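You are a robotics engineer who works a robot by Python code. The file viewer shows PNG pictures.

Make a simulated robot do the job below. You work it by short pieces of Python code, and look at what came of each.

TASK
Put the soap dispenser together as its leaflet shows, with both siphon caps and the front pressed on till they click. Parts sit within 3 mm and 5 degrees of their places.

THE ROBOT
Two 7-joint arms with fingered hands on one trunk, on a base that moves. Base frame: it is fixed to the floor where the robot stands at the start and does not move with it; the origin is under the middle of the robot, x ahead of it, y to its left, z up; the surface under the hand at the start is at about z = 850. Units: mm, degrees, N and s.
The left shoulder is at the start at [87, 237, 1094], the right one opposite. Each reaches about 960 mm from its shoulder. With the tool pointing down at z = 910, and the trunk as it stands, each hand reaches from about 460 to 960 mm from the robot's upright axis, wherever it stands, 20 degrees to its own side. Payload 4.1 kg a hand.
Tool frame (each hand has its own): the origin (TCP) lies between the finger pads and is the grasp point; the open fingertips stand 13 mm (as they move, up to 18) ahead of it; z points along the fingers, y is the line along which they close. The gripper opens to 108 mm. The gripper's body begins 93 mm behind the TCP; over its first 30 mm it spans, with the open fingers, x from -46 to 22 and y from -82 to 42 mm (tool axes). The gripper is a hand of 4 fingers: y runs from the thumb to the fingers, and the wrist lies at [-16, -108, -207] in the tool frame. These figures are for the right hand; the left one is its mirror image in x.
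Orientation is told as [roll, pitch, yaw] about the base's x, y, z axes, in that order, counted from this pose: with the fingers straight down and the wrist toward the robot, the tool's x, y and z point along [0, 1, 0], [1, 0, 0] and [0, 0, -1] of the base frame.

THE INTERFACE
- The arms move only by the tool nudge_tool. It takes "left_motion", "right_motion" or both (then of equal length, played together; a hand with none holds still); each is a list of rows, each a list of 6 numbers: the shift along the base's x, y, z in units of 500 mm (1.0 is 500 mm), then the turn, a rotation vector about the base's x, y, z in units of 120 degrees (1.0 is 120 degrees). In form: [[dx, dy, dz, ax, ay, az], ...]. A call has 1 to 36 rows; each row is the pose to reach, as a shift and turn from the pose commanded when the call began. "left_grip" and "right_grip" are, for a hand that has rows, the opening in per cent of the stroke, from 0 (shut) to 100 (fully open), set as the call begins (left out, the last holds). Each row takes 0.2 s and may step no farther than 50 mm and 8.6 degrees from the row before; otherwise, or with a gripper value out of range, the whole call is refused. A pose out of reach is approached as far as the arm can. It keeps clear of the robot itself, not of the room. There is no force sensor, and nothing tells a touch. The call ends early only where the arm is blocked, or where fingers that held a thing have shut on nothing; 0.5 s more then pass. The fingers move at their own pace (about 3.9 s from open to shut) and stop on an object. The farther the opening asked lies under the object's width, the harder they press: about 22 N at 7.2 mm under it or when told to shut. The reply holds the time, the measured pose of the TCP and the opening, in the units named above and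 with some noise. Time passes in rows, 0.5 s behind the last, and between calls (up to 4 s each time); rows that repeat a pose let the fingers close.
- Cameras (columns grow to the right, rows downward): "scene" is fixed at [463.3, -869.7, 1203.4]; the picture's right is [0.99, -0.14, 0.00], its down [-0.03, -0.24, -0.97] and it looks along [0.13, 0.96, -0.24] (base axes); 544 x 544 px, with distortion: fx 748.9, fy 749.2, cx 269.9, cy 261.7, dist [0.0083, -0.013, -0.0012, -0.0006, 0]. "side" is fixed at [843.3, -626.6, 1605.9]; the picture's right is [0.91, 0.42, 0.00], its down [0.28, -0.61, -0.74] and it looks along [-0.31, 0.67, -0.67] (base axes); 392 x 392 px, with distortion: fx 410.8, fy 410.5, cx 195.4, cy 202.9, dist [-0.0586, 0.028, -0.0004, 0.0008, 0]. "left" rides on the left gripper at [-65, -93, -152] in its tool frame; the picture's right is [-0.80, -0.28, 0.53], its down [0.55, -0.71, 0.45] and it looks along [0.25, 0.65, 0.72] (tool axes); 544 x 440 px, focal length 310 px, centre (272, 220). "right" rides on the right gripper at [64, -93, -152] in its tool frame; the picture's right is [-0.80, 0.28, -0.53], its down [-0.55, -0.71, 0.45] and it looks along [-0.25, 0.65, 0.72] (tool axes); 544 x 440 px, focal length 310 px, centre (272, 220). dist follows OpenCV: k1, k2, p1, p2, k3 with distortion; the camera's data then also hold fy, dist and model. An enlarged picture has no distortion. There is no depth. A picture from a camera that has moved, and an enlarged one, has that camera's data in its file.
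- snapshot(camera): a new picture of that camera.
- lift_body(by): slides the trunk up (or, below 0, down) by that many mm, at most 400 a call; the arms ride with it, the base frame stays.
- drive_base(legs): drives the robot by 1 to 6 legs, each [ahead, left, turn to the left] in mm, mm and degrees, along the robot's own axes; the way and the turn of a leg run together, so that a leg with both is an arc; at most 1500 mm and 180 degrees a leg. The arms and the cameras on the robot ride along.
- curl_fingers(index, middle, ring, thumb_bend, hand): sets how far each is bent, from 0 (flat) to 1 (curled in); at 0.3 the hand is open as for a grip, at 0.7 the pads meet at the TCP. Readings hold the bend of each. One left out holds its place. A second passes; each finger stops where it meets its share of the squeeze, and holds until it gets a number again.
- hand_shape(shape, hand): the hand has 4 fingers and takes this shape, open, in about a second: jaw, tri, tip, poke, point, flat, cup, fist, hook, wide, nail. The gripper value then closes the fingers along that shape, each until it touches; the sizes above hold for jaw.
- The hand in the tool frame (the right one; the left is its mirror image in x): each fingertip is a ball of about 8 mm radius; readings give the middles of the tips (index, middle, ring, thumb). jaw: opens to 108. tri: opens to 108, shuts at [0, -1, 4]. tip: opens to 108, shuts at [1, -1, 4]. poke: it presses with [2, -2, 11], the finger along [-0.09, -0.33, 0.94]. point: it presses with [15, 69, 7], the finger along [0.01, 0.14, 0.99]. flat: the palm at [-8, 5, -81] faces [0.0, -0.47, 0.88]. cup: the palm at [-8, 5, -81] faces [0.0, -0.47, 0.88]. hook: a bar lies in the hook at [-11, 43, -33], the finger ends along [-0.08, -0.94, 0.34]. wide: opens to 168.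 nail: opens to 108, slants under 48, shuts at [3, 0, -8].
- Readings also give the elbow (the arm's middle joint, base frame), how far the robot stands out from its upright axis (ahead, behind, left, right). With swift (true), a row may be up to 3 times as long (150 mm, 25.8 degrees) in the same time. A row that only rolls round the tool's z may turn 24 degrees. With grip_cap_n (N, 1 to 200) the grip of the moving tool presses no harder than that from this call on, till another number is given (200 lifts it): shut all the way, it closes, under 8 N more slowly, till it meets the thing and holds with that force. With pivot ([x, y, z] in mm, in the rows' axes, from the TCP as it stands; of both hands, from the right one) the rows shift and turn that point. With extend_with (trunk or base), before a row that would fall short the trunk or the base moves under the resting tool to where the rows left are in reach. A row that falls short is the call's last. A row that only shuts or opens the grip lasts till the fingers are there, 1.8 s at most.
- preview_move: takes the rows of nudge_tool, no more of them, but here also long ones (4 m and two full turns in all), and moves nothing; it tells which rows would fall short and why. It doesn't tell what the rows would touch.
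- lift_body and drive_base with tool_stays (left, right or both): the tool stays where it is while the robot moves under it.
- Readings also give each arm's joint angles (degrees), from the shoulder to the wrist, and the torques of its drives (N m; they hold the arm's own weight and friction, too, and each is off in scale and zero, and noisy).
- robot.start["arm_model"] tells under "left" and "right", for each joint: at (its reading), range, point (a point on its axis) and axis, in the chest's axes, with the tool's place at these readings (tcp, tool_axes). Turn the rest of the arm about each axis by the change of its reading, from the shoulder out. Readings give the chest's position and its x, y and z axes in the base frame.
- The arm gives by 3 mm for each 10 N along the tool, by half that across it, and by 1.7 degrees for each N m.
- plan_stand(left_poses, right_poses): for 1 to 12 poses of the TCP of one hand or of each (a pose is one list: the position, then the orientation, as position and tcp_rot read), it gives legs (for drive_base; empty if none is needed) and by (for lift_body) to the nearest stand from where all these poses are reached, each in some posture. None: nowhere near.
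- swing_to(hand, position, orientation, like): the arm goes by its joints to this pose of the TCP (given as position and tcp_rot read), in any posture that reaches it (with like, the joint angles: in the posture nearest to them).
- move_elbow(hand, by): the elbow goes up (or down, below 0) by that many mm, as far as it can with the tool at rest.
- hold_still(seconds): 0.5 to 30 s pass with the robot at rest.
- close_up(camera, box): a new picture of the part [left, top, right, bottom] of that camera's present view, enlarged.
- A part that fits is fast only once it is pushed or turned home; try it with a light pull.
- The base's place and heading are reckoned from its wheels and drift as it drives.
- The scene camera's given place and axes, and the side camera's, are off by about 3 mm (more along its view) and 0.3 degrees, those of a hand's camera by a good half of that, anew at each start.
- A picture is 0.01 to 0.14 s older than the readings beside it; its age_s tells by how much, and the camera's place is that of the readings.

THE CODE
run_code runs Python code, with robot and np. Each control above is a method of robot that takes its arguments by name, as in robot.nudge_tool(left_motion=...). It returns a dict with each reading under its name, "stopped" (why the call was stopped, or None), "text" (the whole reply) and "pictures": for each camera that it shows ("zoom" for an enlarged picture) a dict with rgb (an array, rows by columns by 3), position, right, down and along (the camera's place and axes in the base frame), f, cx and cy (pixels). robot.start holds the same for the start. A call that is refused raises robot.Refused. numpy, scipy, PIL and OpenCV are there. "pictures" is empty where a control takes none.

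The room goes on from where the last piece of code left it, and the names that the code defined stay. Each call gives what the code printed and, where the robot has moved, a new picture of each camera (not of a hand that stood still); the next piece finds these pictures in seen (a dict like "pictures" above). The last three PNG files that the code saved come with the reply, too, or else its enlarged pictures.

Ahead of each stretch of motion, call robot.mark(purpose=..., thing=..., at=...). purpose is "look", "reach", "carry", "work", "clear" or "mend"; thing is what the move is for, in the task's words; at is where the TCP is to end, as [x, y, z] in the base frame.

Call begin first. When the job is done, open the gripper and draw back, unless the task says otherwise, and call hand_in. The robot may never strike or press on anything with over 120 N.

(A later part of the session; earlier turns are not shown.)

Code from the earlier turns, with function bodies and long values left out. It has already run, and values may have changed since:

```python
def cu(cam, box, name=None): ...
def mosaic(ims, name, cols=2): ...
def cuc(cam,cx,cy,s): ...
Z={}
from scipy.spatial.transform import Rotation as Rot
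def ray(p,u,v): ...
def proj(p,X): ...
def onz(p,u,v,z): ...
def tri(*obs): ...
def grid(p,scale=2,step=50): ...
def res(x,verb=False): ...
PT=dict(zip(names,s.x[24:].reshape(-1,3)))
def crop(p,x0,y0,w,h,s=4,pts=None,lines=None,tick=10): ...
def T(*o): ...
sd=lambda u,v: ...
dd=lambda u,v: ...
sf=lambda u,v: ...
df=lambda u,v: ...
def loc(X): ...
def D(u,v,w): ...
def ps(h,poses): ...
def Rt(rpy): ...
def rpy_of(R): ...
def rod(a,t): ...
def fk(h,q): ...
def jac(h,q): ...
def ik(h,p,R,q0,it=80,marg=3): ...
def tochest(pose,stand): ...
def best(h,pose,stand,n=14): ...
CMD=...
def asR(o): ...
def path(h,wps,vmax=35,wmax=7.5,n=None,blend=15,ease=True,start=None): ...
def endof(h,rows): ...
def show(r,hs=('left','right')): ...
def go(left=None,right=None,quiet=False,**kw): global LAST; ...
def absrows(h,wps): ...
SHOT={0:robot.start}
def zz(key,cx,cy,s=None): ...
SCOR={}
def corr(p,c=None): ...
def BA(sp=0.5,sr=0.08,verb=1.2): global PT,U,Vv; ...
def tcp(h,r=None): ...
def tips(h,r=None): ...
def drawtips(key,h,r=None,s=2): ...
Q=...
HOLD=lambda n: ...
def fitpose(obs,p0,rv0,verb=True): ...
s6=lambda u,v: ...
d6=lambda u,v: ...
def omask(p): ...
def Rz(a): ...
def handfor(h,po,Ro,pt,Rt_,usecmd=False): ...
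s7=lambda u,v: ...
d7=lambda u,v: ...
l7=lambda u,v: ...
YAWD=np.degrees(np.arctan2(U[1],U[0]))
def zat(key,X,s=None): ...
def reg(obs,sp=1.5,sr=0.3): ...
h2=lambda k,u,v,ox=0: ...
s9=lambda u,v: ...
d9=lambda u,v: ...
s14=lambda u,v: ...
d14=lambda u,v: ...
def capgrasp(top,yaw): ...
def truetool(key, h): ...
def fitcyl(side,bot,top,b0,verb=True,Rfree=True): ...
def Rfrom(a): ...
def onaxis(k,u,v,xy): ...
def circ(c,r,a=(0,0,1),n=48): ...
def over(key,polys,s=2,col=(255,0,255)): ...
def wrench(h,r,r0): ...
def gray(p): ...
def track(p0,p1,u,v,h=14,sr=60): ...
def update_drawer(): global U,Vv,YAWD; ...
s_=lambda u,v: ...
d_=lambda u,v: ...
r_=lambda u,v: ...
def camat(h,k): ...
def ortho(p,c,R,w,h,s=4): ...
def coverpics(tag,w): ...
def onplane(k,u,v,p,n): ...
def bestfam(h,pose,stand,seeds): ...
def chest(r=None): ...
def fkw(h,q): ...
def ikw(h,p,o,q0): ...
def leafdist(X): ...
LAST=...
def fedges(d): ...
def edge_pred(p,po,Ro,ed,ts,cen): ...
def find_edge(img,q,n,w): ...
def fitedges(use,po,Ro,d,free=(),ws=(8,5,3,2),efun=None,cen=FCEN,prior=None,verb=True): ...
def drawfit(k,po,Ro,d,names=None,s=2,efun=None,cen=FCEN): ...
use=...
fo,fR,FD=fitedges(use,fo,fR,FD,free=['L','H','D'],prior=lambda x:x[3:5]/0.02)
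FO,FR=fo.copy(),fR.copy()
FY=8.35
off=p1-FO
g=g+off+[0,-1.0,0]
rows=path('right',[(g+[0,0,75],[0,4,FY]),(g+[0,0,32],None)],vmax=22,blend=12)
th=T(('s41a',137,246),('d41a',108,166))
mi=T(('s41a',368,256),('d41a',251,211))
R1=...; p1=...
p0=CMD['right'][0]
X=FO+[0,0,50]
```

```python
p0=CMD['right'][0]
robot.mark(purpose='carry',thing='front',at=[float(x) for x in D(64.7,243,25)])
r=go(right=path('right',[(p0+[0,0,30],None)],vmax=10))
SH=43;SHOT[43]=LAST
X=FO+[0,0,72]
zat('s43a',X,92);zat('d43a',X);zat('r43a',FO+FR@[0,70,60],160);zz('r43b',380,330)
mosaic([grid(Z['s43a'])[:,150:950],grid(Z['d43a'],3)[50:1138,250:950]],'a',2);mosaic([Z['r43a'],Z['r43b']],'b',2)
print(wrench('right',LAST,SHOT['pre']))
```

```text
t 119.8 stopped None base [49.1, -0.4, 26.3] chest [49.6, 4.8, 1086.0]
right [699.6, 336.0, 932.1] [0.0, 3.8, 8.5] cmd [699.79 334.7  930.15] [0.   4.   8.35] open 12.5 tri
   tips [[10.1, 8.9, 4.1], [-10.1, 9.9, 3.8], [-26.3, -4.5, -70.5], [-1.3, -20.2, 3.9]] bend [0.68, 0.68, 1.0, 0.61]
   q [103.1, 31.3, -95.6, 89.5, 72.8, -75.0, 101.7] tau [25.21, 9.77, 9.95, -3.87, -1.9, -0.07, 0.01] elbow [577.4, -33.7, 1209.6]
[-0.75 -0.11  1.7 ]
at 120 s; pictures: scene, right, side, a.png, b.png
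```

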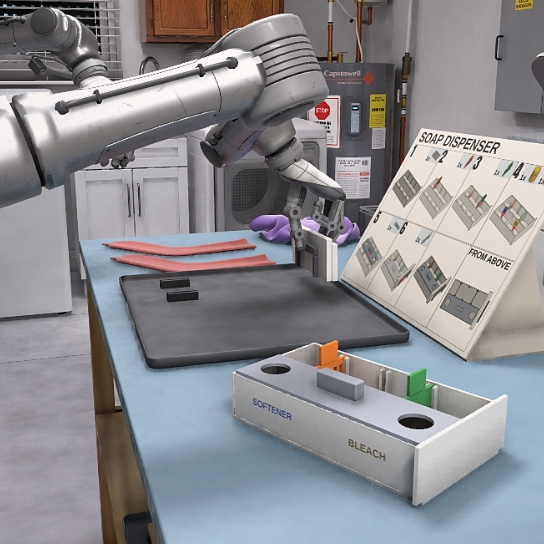

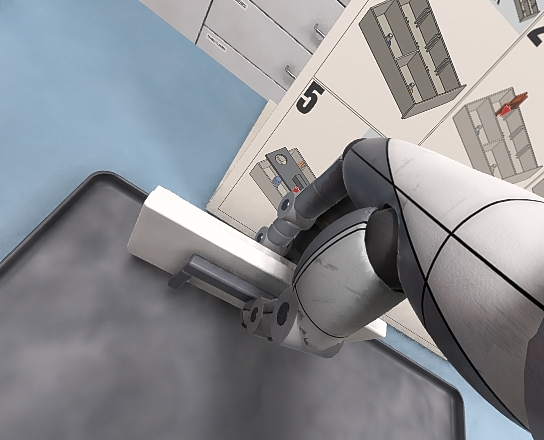

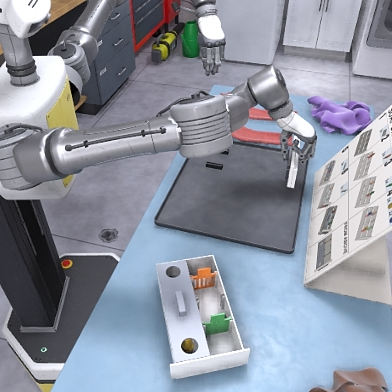

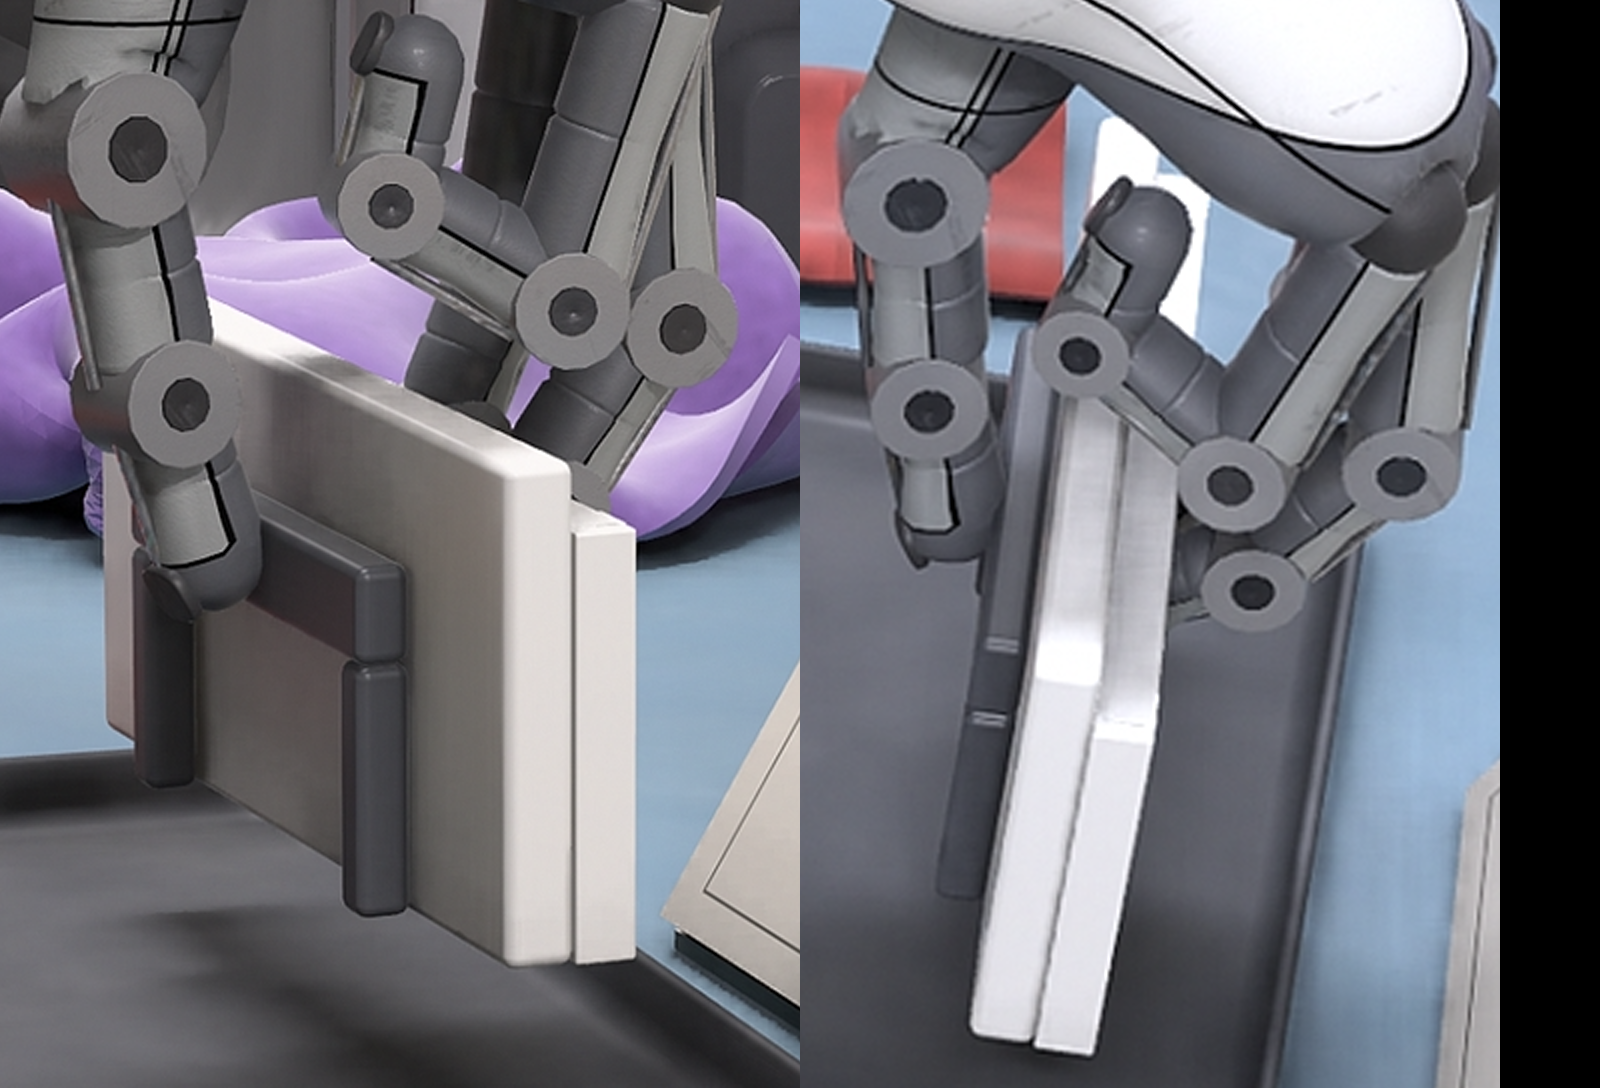

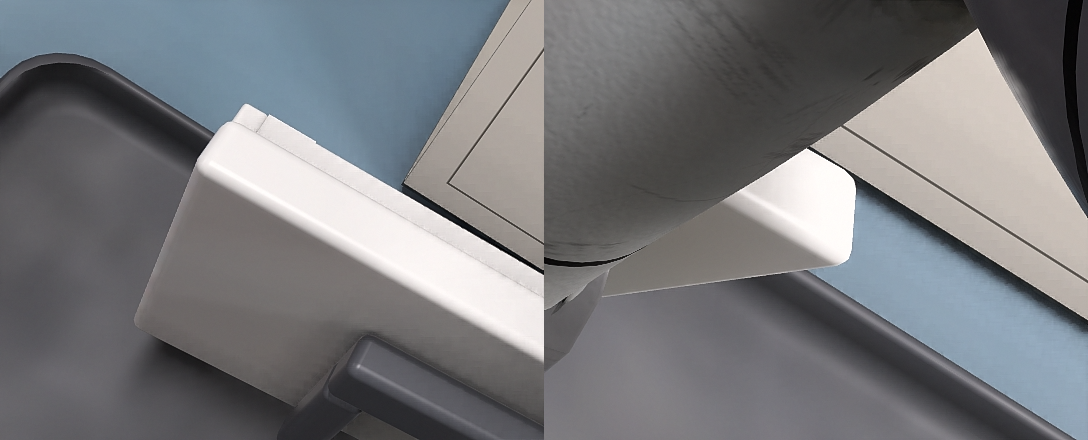

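```python
s_=lambda u,v:('s43a',(u+150)/2-.25,v/2-.25)
d_=lambda u,v:('d43a',(u-800+250)/3-.33,(v+50)/3-.33)
L_,D_,HR_=FD['L'],FD['D'],FD['HR']
p1,R1=fitpose([((D_,-L_,HR_),*s_(636,532)),((D_,-L_,0),*s_(636,959)),((-10,L_,0),*s_(105,726)),((D_,-L_,HR_),*d_(1155,742)),((D_,-L_,0),*d_(1096,1056)),((-10,L_,68.5),*d_(1100,113))],FO+[0,0,30],[0,0,11])
p1,R1,_=fitedges({'s43a':['vRN','bRN','bEN',('vFP',0,.6),('topB',0,.8)],'d43a':['vRN','bRN','bEN','vFN',('ledge',0,.35),('topF',.88,1)]},p1,R1,FD,ws=(4,3,2))
p2,R2=fitpose([((-10,78,68.3),'r43a',197,162),((-10,78,0.3),'r43a',133,325),((8.7,78.2,59.3),'r43a',245,104),((-10,-78,68.3),'r43b',307,265),((0,-78,68.3),'r43b',313,178)],p1,[0,0,11])
useR=lambda a,b:{a:['vFP','tEP',('ledge',.62,.88),('botF',.85,1)],b:[('vFN',.65,1),'tEN',('topB',0,.03)]}
p2,R2,_=fitedges(useR('r43a','r43b'),p2,R2,FD,ws=(6,4,3,2))
p_,R_=tcp('right');INH=(R_.T@(p2-p_),R_.T@R2)
pt,Rn=handfor('right',p1,R2,D(64.67,239.35,19),Rz(YAWD+90));print(pt,rpy_of(Rn))
p0=CMD['right'][0]
rows=path('right',[(p0+[-6,-25,55],[0,4,FY+5]),(pt+[0,8,28],Rn),(pt,Rn)],vmax=36,blend=14);print(len(rows))
print(robot.preview_move(right_motion=rows+absrows('right',[(pt+[0,0,-70],Rn)]))['text'])
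print((np.array(rows)[:,:3]*500+p0).round())
```

```text
pose [702.31 337.64 884.66  -0.62  -1.11  11.25] res [-0.   0.4  0.2 -0.3 -0.4 -0.5 -0.3  0.1  0.1 -1.   0.3  1.5]
fit [701.75 336.49 885.6   -0.59  -0.56  11.22] sd [0.12 0.33 0.1  0.13 0.17 0.04]
s43a vRN 21 -0.4/0.3; s43a bRN 4 1.6/0.1; s43a bEN 4 0.4/0.3; s43a vFP 14 -0.0/0.4; s43a topB 24 0.5/0.6; d43a vRN 21 0.3/0.2; d43a bRN 4 1.0/0.1; d43a bEN 4 0.8/0.1; d43a vFN 24 -0.2/1.0; d43a ledge 20 -0.1/0.2; d43a topF 7 0.0/0.1
pose [702.18 337.28 885.51  -1.48  -0.12  10.91] res [-1.6  1.2  0.3  1.8  2.5 -2.6 -0.6  4.   0.  -4.2]
fit [702.34 337.86 886.32  -0.93  -0.94  11.63] sd [0.09 0.07 0.12 0.11 0.14 0.07]
r43a vFP 24 -0.0/0.2; r43a tEP 4 0.8/0.2; r43a ledge 12 -0.0/0.2; r43a botF 8 0.0/0.3; r43b vFN 8 -0.2/0.7; r43b tEN 4 0.4/0.2; r43b topB 3 -1.2/0.1
[ 720.15 -293.75  968.37] [  0.88   4.99 123.97]
22
every row is in reach
right fingertips at the last pose, as now bent (base frame): [[707.0, -292.0, 894.0], [723.0, -280.0, 893.0], [743.0, -277.0, 969.0], [732.0, -310.0, 897.0]]
[[ 699.  330.  941.]
 [ 696.  320.  963.]
 [ 695.  299.  984.]
 [ 696.  266.  986.]
 [ 697.  232.  987.]
 [ 699.  198.  987.]
 [ 700.  164.  988.]
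 [ 702.  130.  989.]
 [ 703.   96.  989.]
 [ 705.   62.  990.]
 [ 706.   28.  990.]
 [ 708.   -6.  991.]
 [ 709.  -40.  992.]
 [ 711.  -74.  992.]
 [ 712. -108.  993.]
 [ 714. -142.  994.]
 [ 715. -176.  994.]
 [ 717. -210.  995.]
 [ 718. -244.  996.]
 [ 720. -276.  994.]
 [ 720. -290.  979.]
 [ 720. -294.  968.]]
at 120 s; pictures: scene, side
```

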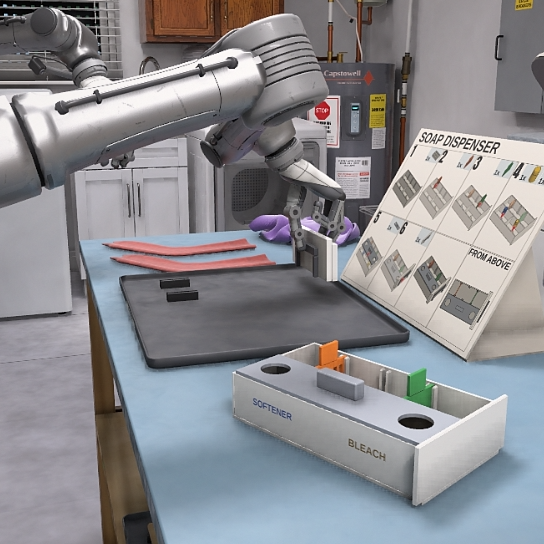

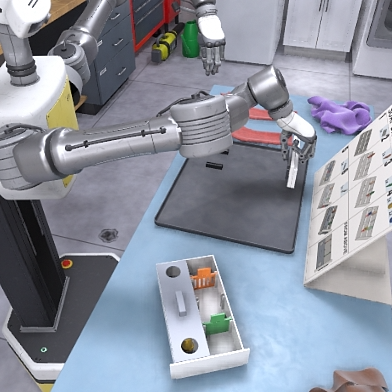

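```python
r=go(right=rows)
SH=44;SHOT[44]=LAST
def frontpics(tag):
    p_,R_=tcp('right');p=p_+R_@INH[0];R=R_@INH[1]
    zat('s%sa'%tag,p+R@[0,70,20],110);zat('s%sb'%tag,p+R@[0,-70,20],110);zat('d%sa'%tag,p+R@[0,70,10]);zat('d%sb'%tag,p+R@[0,-70,10])
    zat('r%sa'%tag,p+R@[0,70,25],160);zz('r%sb'%tag,380,330)
    return p,R
p,R=frontpics('44')
mosaic([drawfit(k,p,R,FD,None,1) for k in ['s44a','s44b','d44a','d44b']],'a',2);mosaic([drawfit(k,p,R,FD,None,1) for k in ['r44a','r44b']],'b',2)
```

```text
t 124.7 stopped None base [49.1, -0.4, 26.3] chest [49.9, 1.7, 1085.3]
right [720.9, -296.9, 966.9] [0.8, 4.9, 123.9] cmd [ 720.15 -293.75  968.37] [  0.88   4.99 123.97] open 10.3 tri
   tips [[10.1, 8.9, 4.1], [-7.9, 10.3, 5.7], [-26.3, -4.5, -70.5], [-1.3, -20.2, 3.9]] bend [0.69, 0.68, 1.0, 0.62]
   q [83.2, 100.9, -81.8, 89.0, 138.4, -91.6, -91.6] tau [13.37, 6.42, 9.8, -2.16, -0.65, 0.0, 0.12] elbow [457.3, -460.9, 1214.3]
at 125 s; pictures: scene, right, side, a.png, b.png
```

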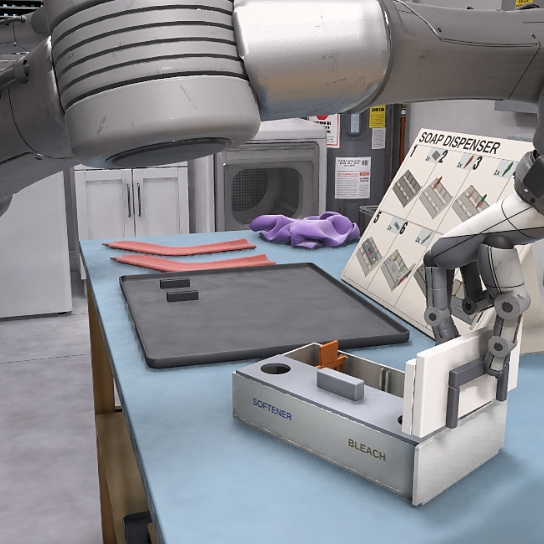

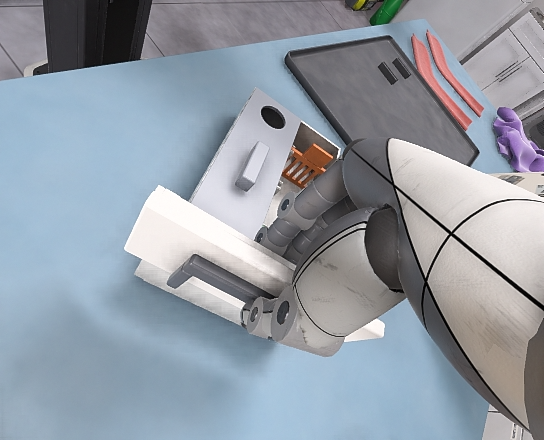

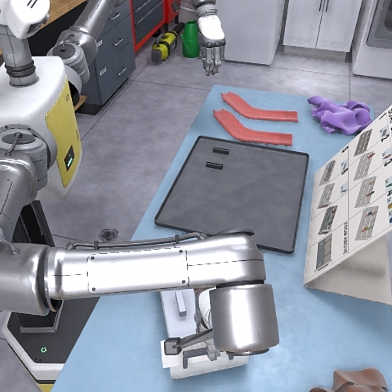

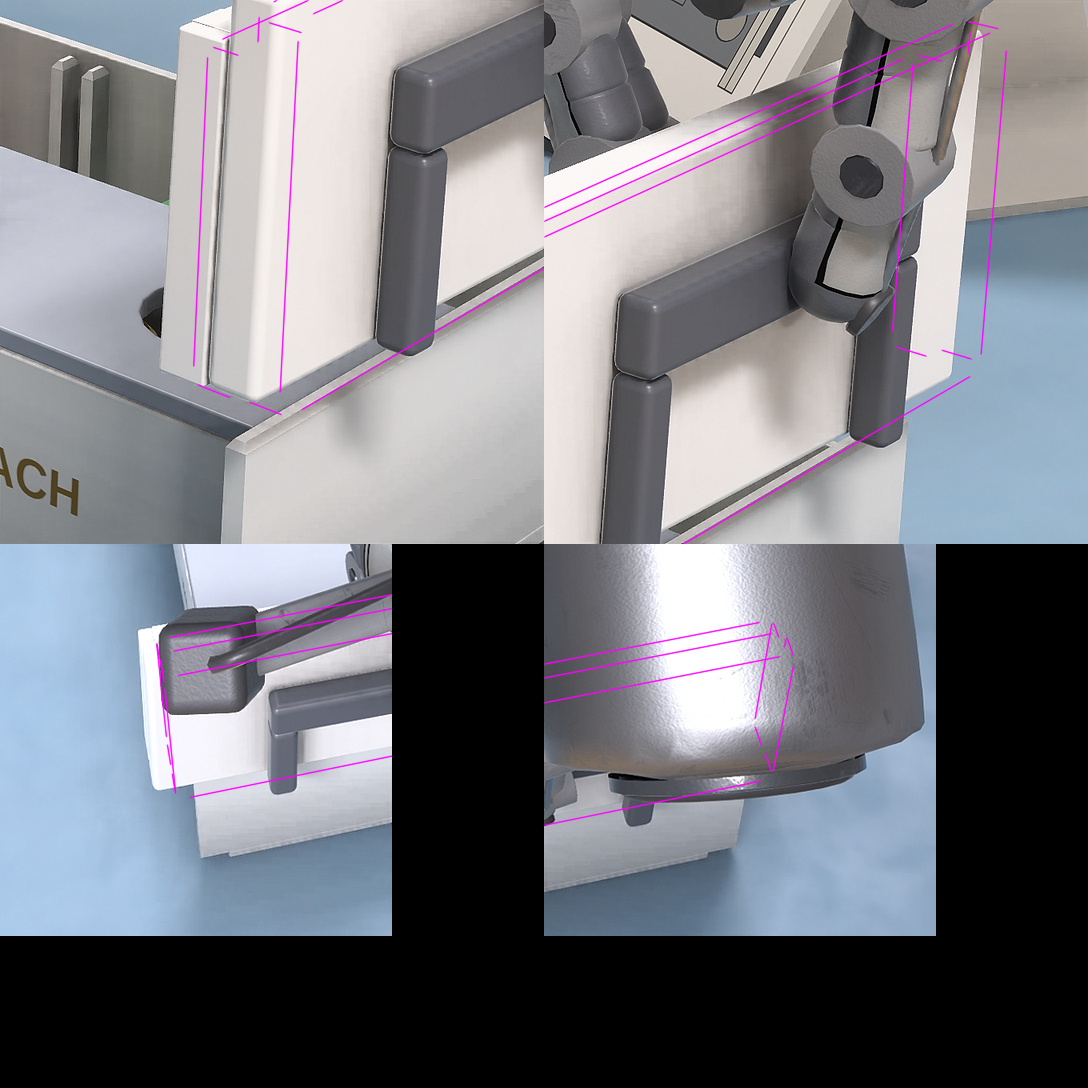

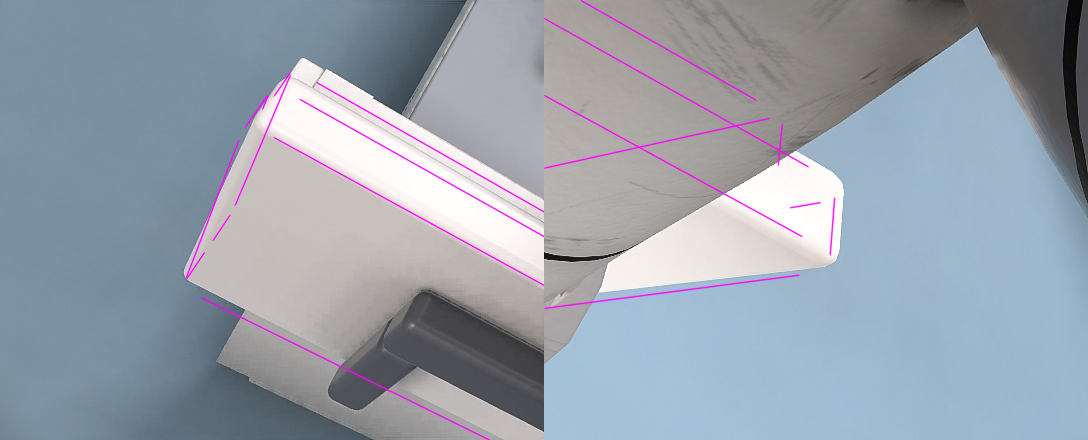

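```python
zat('r44c',D(15,5,0));zat('r44d',PT['FLb']);zat('r44e',D(96,30,10));zz('r44f',395,72)
zat('s44c',p+R@[0,70,55],100)
mosaic([Z['r44c'],Z['r44d'],Z['r44e'],Z['r44f']],'a',2)
mosaic([grid(Z['s44a'])[:,200:900],grid(Z['s44b'])[:,400:1088]],'b',2)
mosaic([grid(Z['d44a'],3)[100:1000,300:1100]],'c',1)
```

```text
at 125 s; pictures: a.png, b.png, c.png
```

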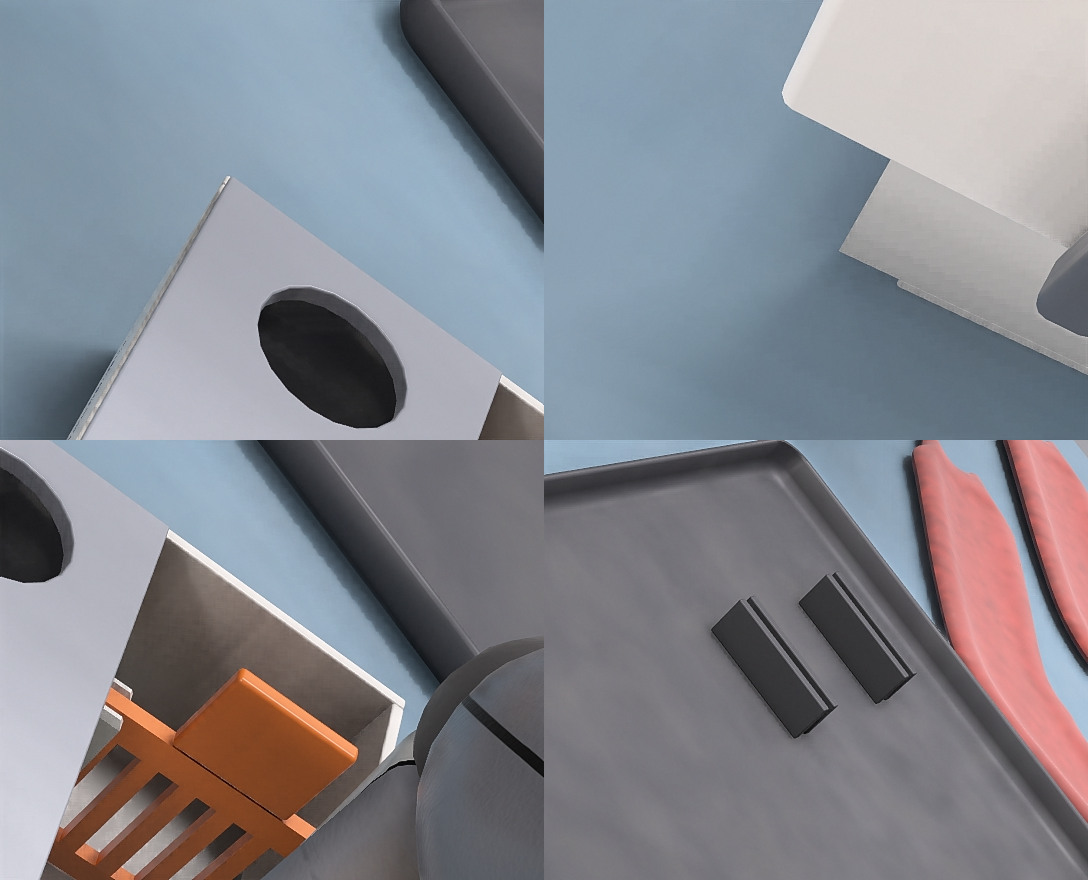

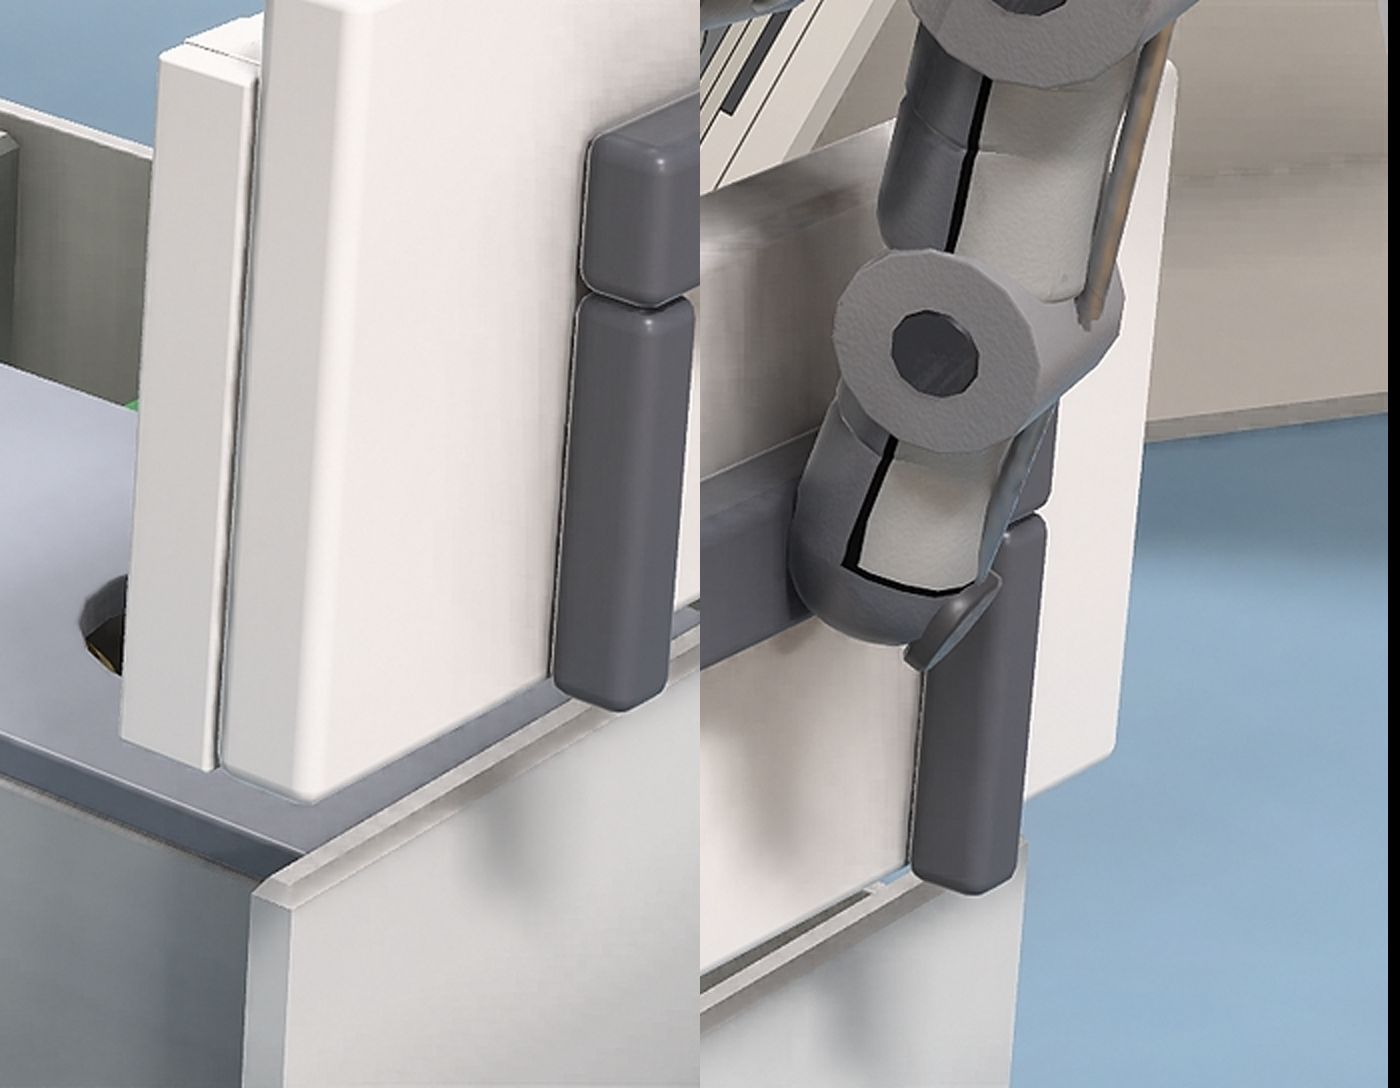

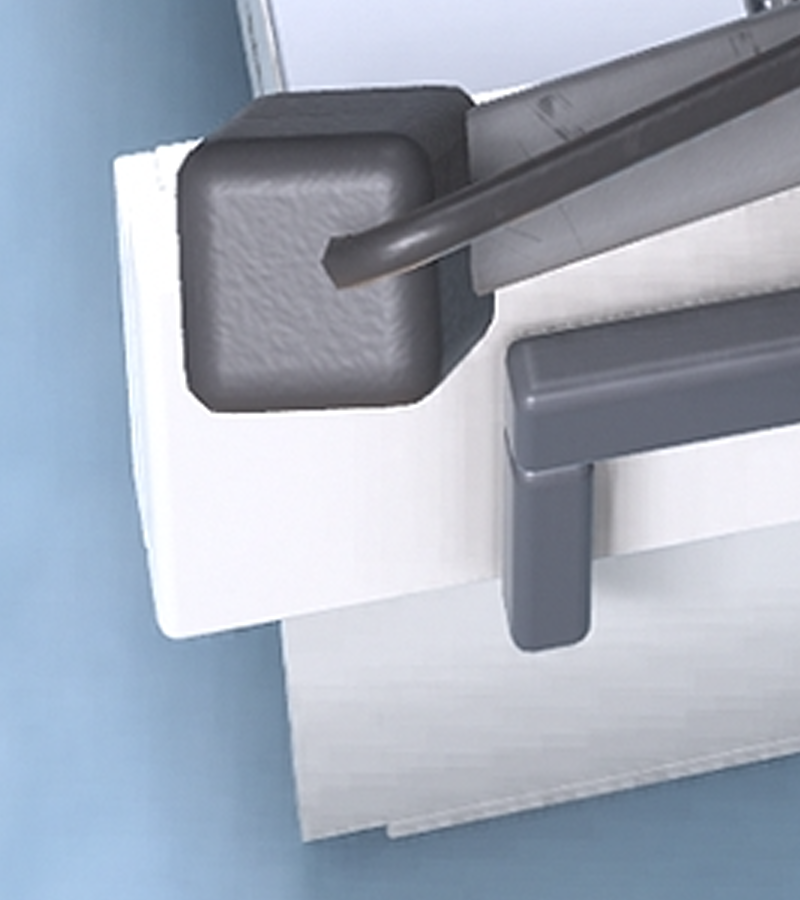

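```python
HB1,HB2=Q['oh_botL'][0],Q['oh_botR'][0]
reg([('A','r44c',226,176),('B','r44e',404,259),('FLb','r44d',295,250),(HB1,'r44f',166,189),(HB2,'r44f',252,300)],sp=4,sr=0.5)
sa=lambda u,v:('s44a',(u+200)/2-.25,v/2-.25)
sb=lambda u,v:('s44b',(u-700+400)/2-.25,v/2-.25)
da=lambda u,v:('d44a',(u+300)/3-.33,(v+100)/3-.33)
print('flange check',proj(corr(Z['s44a']),PT['FLt'])[0]-sa(293,909)[1:],proj(corr(Z['s44b']),PT['FRt'])[0]-sb(1029,843)[1:],proj(corr(Z['d44a']),PT['FLb'])[0]-da(305,843)[1:])
ob=[((D_,L_,HR_),*sa(161,53)),((D_,L_,0),*sa(119,738)),((-9.7,L_-.3,0.3),*sa(308,806)),((-9.7,-L_+.3,0.3),*sb(1115,757)),((-9.7,-L_+.3,68.2),*sb(1180,64)),((D_,L_,HR_),*da(113,157)),((-9.7,L_-.3,0.3),*da(162,641))]
p1,R1=fitpose(ob,p,[0,0,127])
def rep(p,R):
    print('origin',loc(p),'ends',loc(p+R@[0,L_,0]),loc(p+R@[0,-L_,0]),'top',loc(p+R@[0,0,68.5]),'eul',Rot.from_matrix(Rz(YAWD+90).T@R).as_euler('xyz',degrees=True))
rep(p1,R1)
uS={'s44a':['vRP','bRP','bEP',('botF',.83,1)],'s44b':[('vFN',0,.5),('botF',0,.12),('topB',.42,.85)],'d44a':[('botF',.96,1),('vFP',0,.3)]}
p1,R1,_=fitedges(uS,p1,R1,FD,ws=(4,3,2));rep(p1,R1)
uR={'r44a':['vFP','tEP',('ledge',.62,.88),('botF',.93,1)],'r44b':[('vFN',.65,1),'tEN',('topB',0,.03)],'r44d':[('botF',.9,1),('vFP',0,.25)]}
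p2,R2,_=fitedges(uR,p1,R1,FD,ws=(8,5,3,2));rep(p2,R2)
p3,R3,_=fitedges({**uS,**uR},p1,R1,FD,ws=(8,5,3,3));rep(p3,R3)
```

```text
reg right 44 [-3.49 -2.86  0.49  0.06  0.07  0.42] res [-1.  -0.4  0.9  1.1  0.1 -0.4  0.9  1.  -0.9 -1.3]
flange check [-0.48 -0.48] [-0.38 -0.53] [ 0.31 -1.94]
pose [ 711.46 -298.3   923.12    1.38    0.01  127.01] res [-0.6 -0.  -0.2 -0.6  1.3  0.6 -0.1 -1.4  0.2  1.7 -0.7 -0.4 -0.1 -0.5]
origin [ 55.8  239.17  20.28] ends [-22.43 238.95  22.16] [134.03 239.39  18.4 ] top [ 57.45 239.16  88.76] eul [ 1.38  0.01 -0.16]
fit [ 711.27 -298.95  923.61    1.47    0.37  127.13] sd [0.11 0.2  0.11 0.06 0.11 0.04]
s44a vRP 21 0.3/0.7; s44a bRP 4 1.3/0.0; s44a bEP 4 -2.2/0.2; s44a botF 10 0.3/0.5; s44b vFN 12 -0.0/0.3; s44b botF 6 -0.2/1.0; s44b topB 24 0.1/0.3; d44a botF 4 0.1/0.1; d44a vFP 7 -0.3/1.0
origin [ 55.26 239.58  20.77] ends [-22.96 239.51  22.77] [133.49 239.65  18.76] top [ 57.02 239.13  89.24] eul [ 1.47  0.37 -0.04]
fit [ 712.02 -297.5   922.66    1.64   -0.58  127.03] sd [0.06 0.06 0.1  0.07 0.13 0.06]
r44a vFP 24 0.0/0.2; r44a tEP 4 0.6/0.1; r44a ledge 8 0.1/0.4; r44a botF 4 -0.0/0.2; r44b vFN 8 -0.4/0.5; r44b tEN 4 0.4/0.2; r44b topB 4 -0.8/0.1; r44d botF 5 0.0/0.2; r44d vFP 6 -0.2/0.1
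origin [ 56.74 238.87  19.81] ends [-21.48 238.7   22.05] [134.96 239.05  17.57] top [ 58.7  239.58  88.28] eul [ 1.64 -0.58 -0.14]
fit [ 711.3  -298.63  923.75    1.36   -0.09  127.  ] sd [0.08 0.13 0.12 0.09 0.12 0.04]
s44a vRP 21 0.1/0.6; s44a bRP 4 2.3/0.1; s44a bEP 4 -2.0/0.1; s44a botF 10 1.6/0.5; s44b vFN 12 -0.8/0.2; s44b botF 6 1.1/1.2; s44b topB 24 0.5/0.2; d44a botF 4 1.3/0.1; d44a vFP 7 0.5/1.0; r44a ledge 8 -2.9/0.2; r44a botF 4 -0.7/0.1; r44b vFN 4 3.8/0.0; r44b tEN 4 0.7/0.6; r44b topB 1 0.2/0.0; r44d botF 5 -1.2/0.2
origin [ 55.48 239.34  20.91] ends [-22.75 239.1   22.77] [133.71 239.57  19.05] top [ 57.11 239.45  89.39] eul [ 1.36 -0.09 -0.17]
at 125 s; pictures: none, as the robot has not moved
```

```python
pc=D(55.8,239.2,20.5);Rc=Rz(YAWD+90)@Rot.from_euler('xyz',[1.45,-0.1,-0.13],degrees=True).as_matrix()
pt,Rn=handfor('right',pc,Rc,D(64.67,239.35,8.8),Rz(YAWD+90),usecmd=True);print(pt,rpy_of(Rn))
r=go(right=path('right',[(pt,Rn)],n=4))
SH=45;SHOT[45]=LAST
def frontpics2(tag,p,R):
    zat('s%sa'%tag,p+R@[0,72,12],91);zat('s%sb'%tag,p+R@[0,-70,15],91);zat('s%sc'%tag,p+R@[0,55,55],91);zat('d%sa'%tag,p+R@[0,60,0]);
    zz('r%sa'%tag,165,228,130);zz('r%sb'%tag,380,330);zat('r%sc'%tag,D(15,5,0));zat('r%sd'%tag,PT['FLb']);zat('r%se'%tag,D(96,30,10));zat('r%sf'%tag,HB1)
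pe,Re=D(64.67,239.35,8.8),Rz(YAWD+90)
SCOR[('right',45)]=SCOR[('right',44)]
frontpics2('45',pe,Re)
mosaic([Z['r45c'],Z['r45d'],Z['r45e'],Z['r45f']],'a',2)
mosaic([drawfit('s45a',pe,Re,FD,['vRP','bRP','bEP','botF'])[:,200:900],drawfit('s45b',pe,Re,FD,['vFN','botF','topB'])[:,388:1088]],'b',2)
mosaic([drawfit('d45a',pe,Re,FD,['vFP','botF'],3)[100:1000,200:1000],drawfit('r45a',pe,Re,FD,['vFP','botF','tEP','ledge'],2)[:,:800]],'c',2)
```

```text
[ 726.34 -289.11  956.9 ] [ -0.58   5.01 123.97]
t 126.8 stopped None base [49.1, -0.4, 26.3] chest [50.0, 1.8, 1085.3]
right [726.3, -287.7, 958.7] [-0.6, 4.9, 123.7] cmd [ 726.34 -289.11  956.9 ] [ -0.58   5.01 123.97] open 11.1 tri
   tips [[10.1, 8.9, 4.1], [-9.1, 10.0, 4.4], [-26.3, -4.5, -70.5], [-1.3, -20.2, 3.9]] bend [0.69, 0.68, 1.0, 0.62]
   q [82.1, 100.5, -81.7, 89.5, 138.2, -89.1, -92.6] tau [13.38, 8.31, 9.63, -2.11, -0.58, 0.06, -0.05] elbow [461.3, -461.4, 1210.6]
at 127 s; pictures: scene, right, side, a.png, b.png, c.png
```

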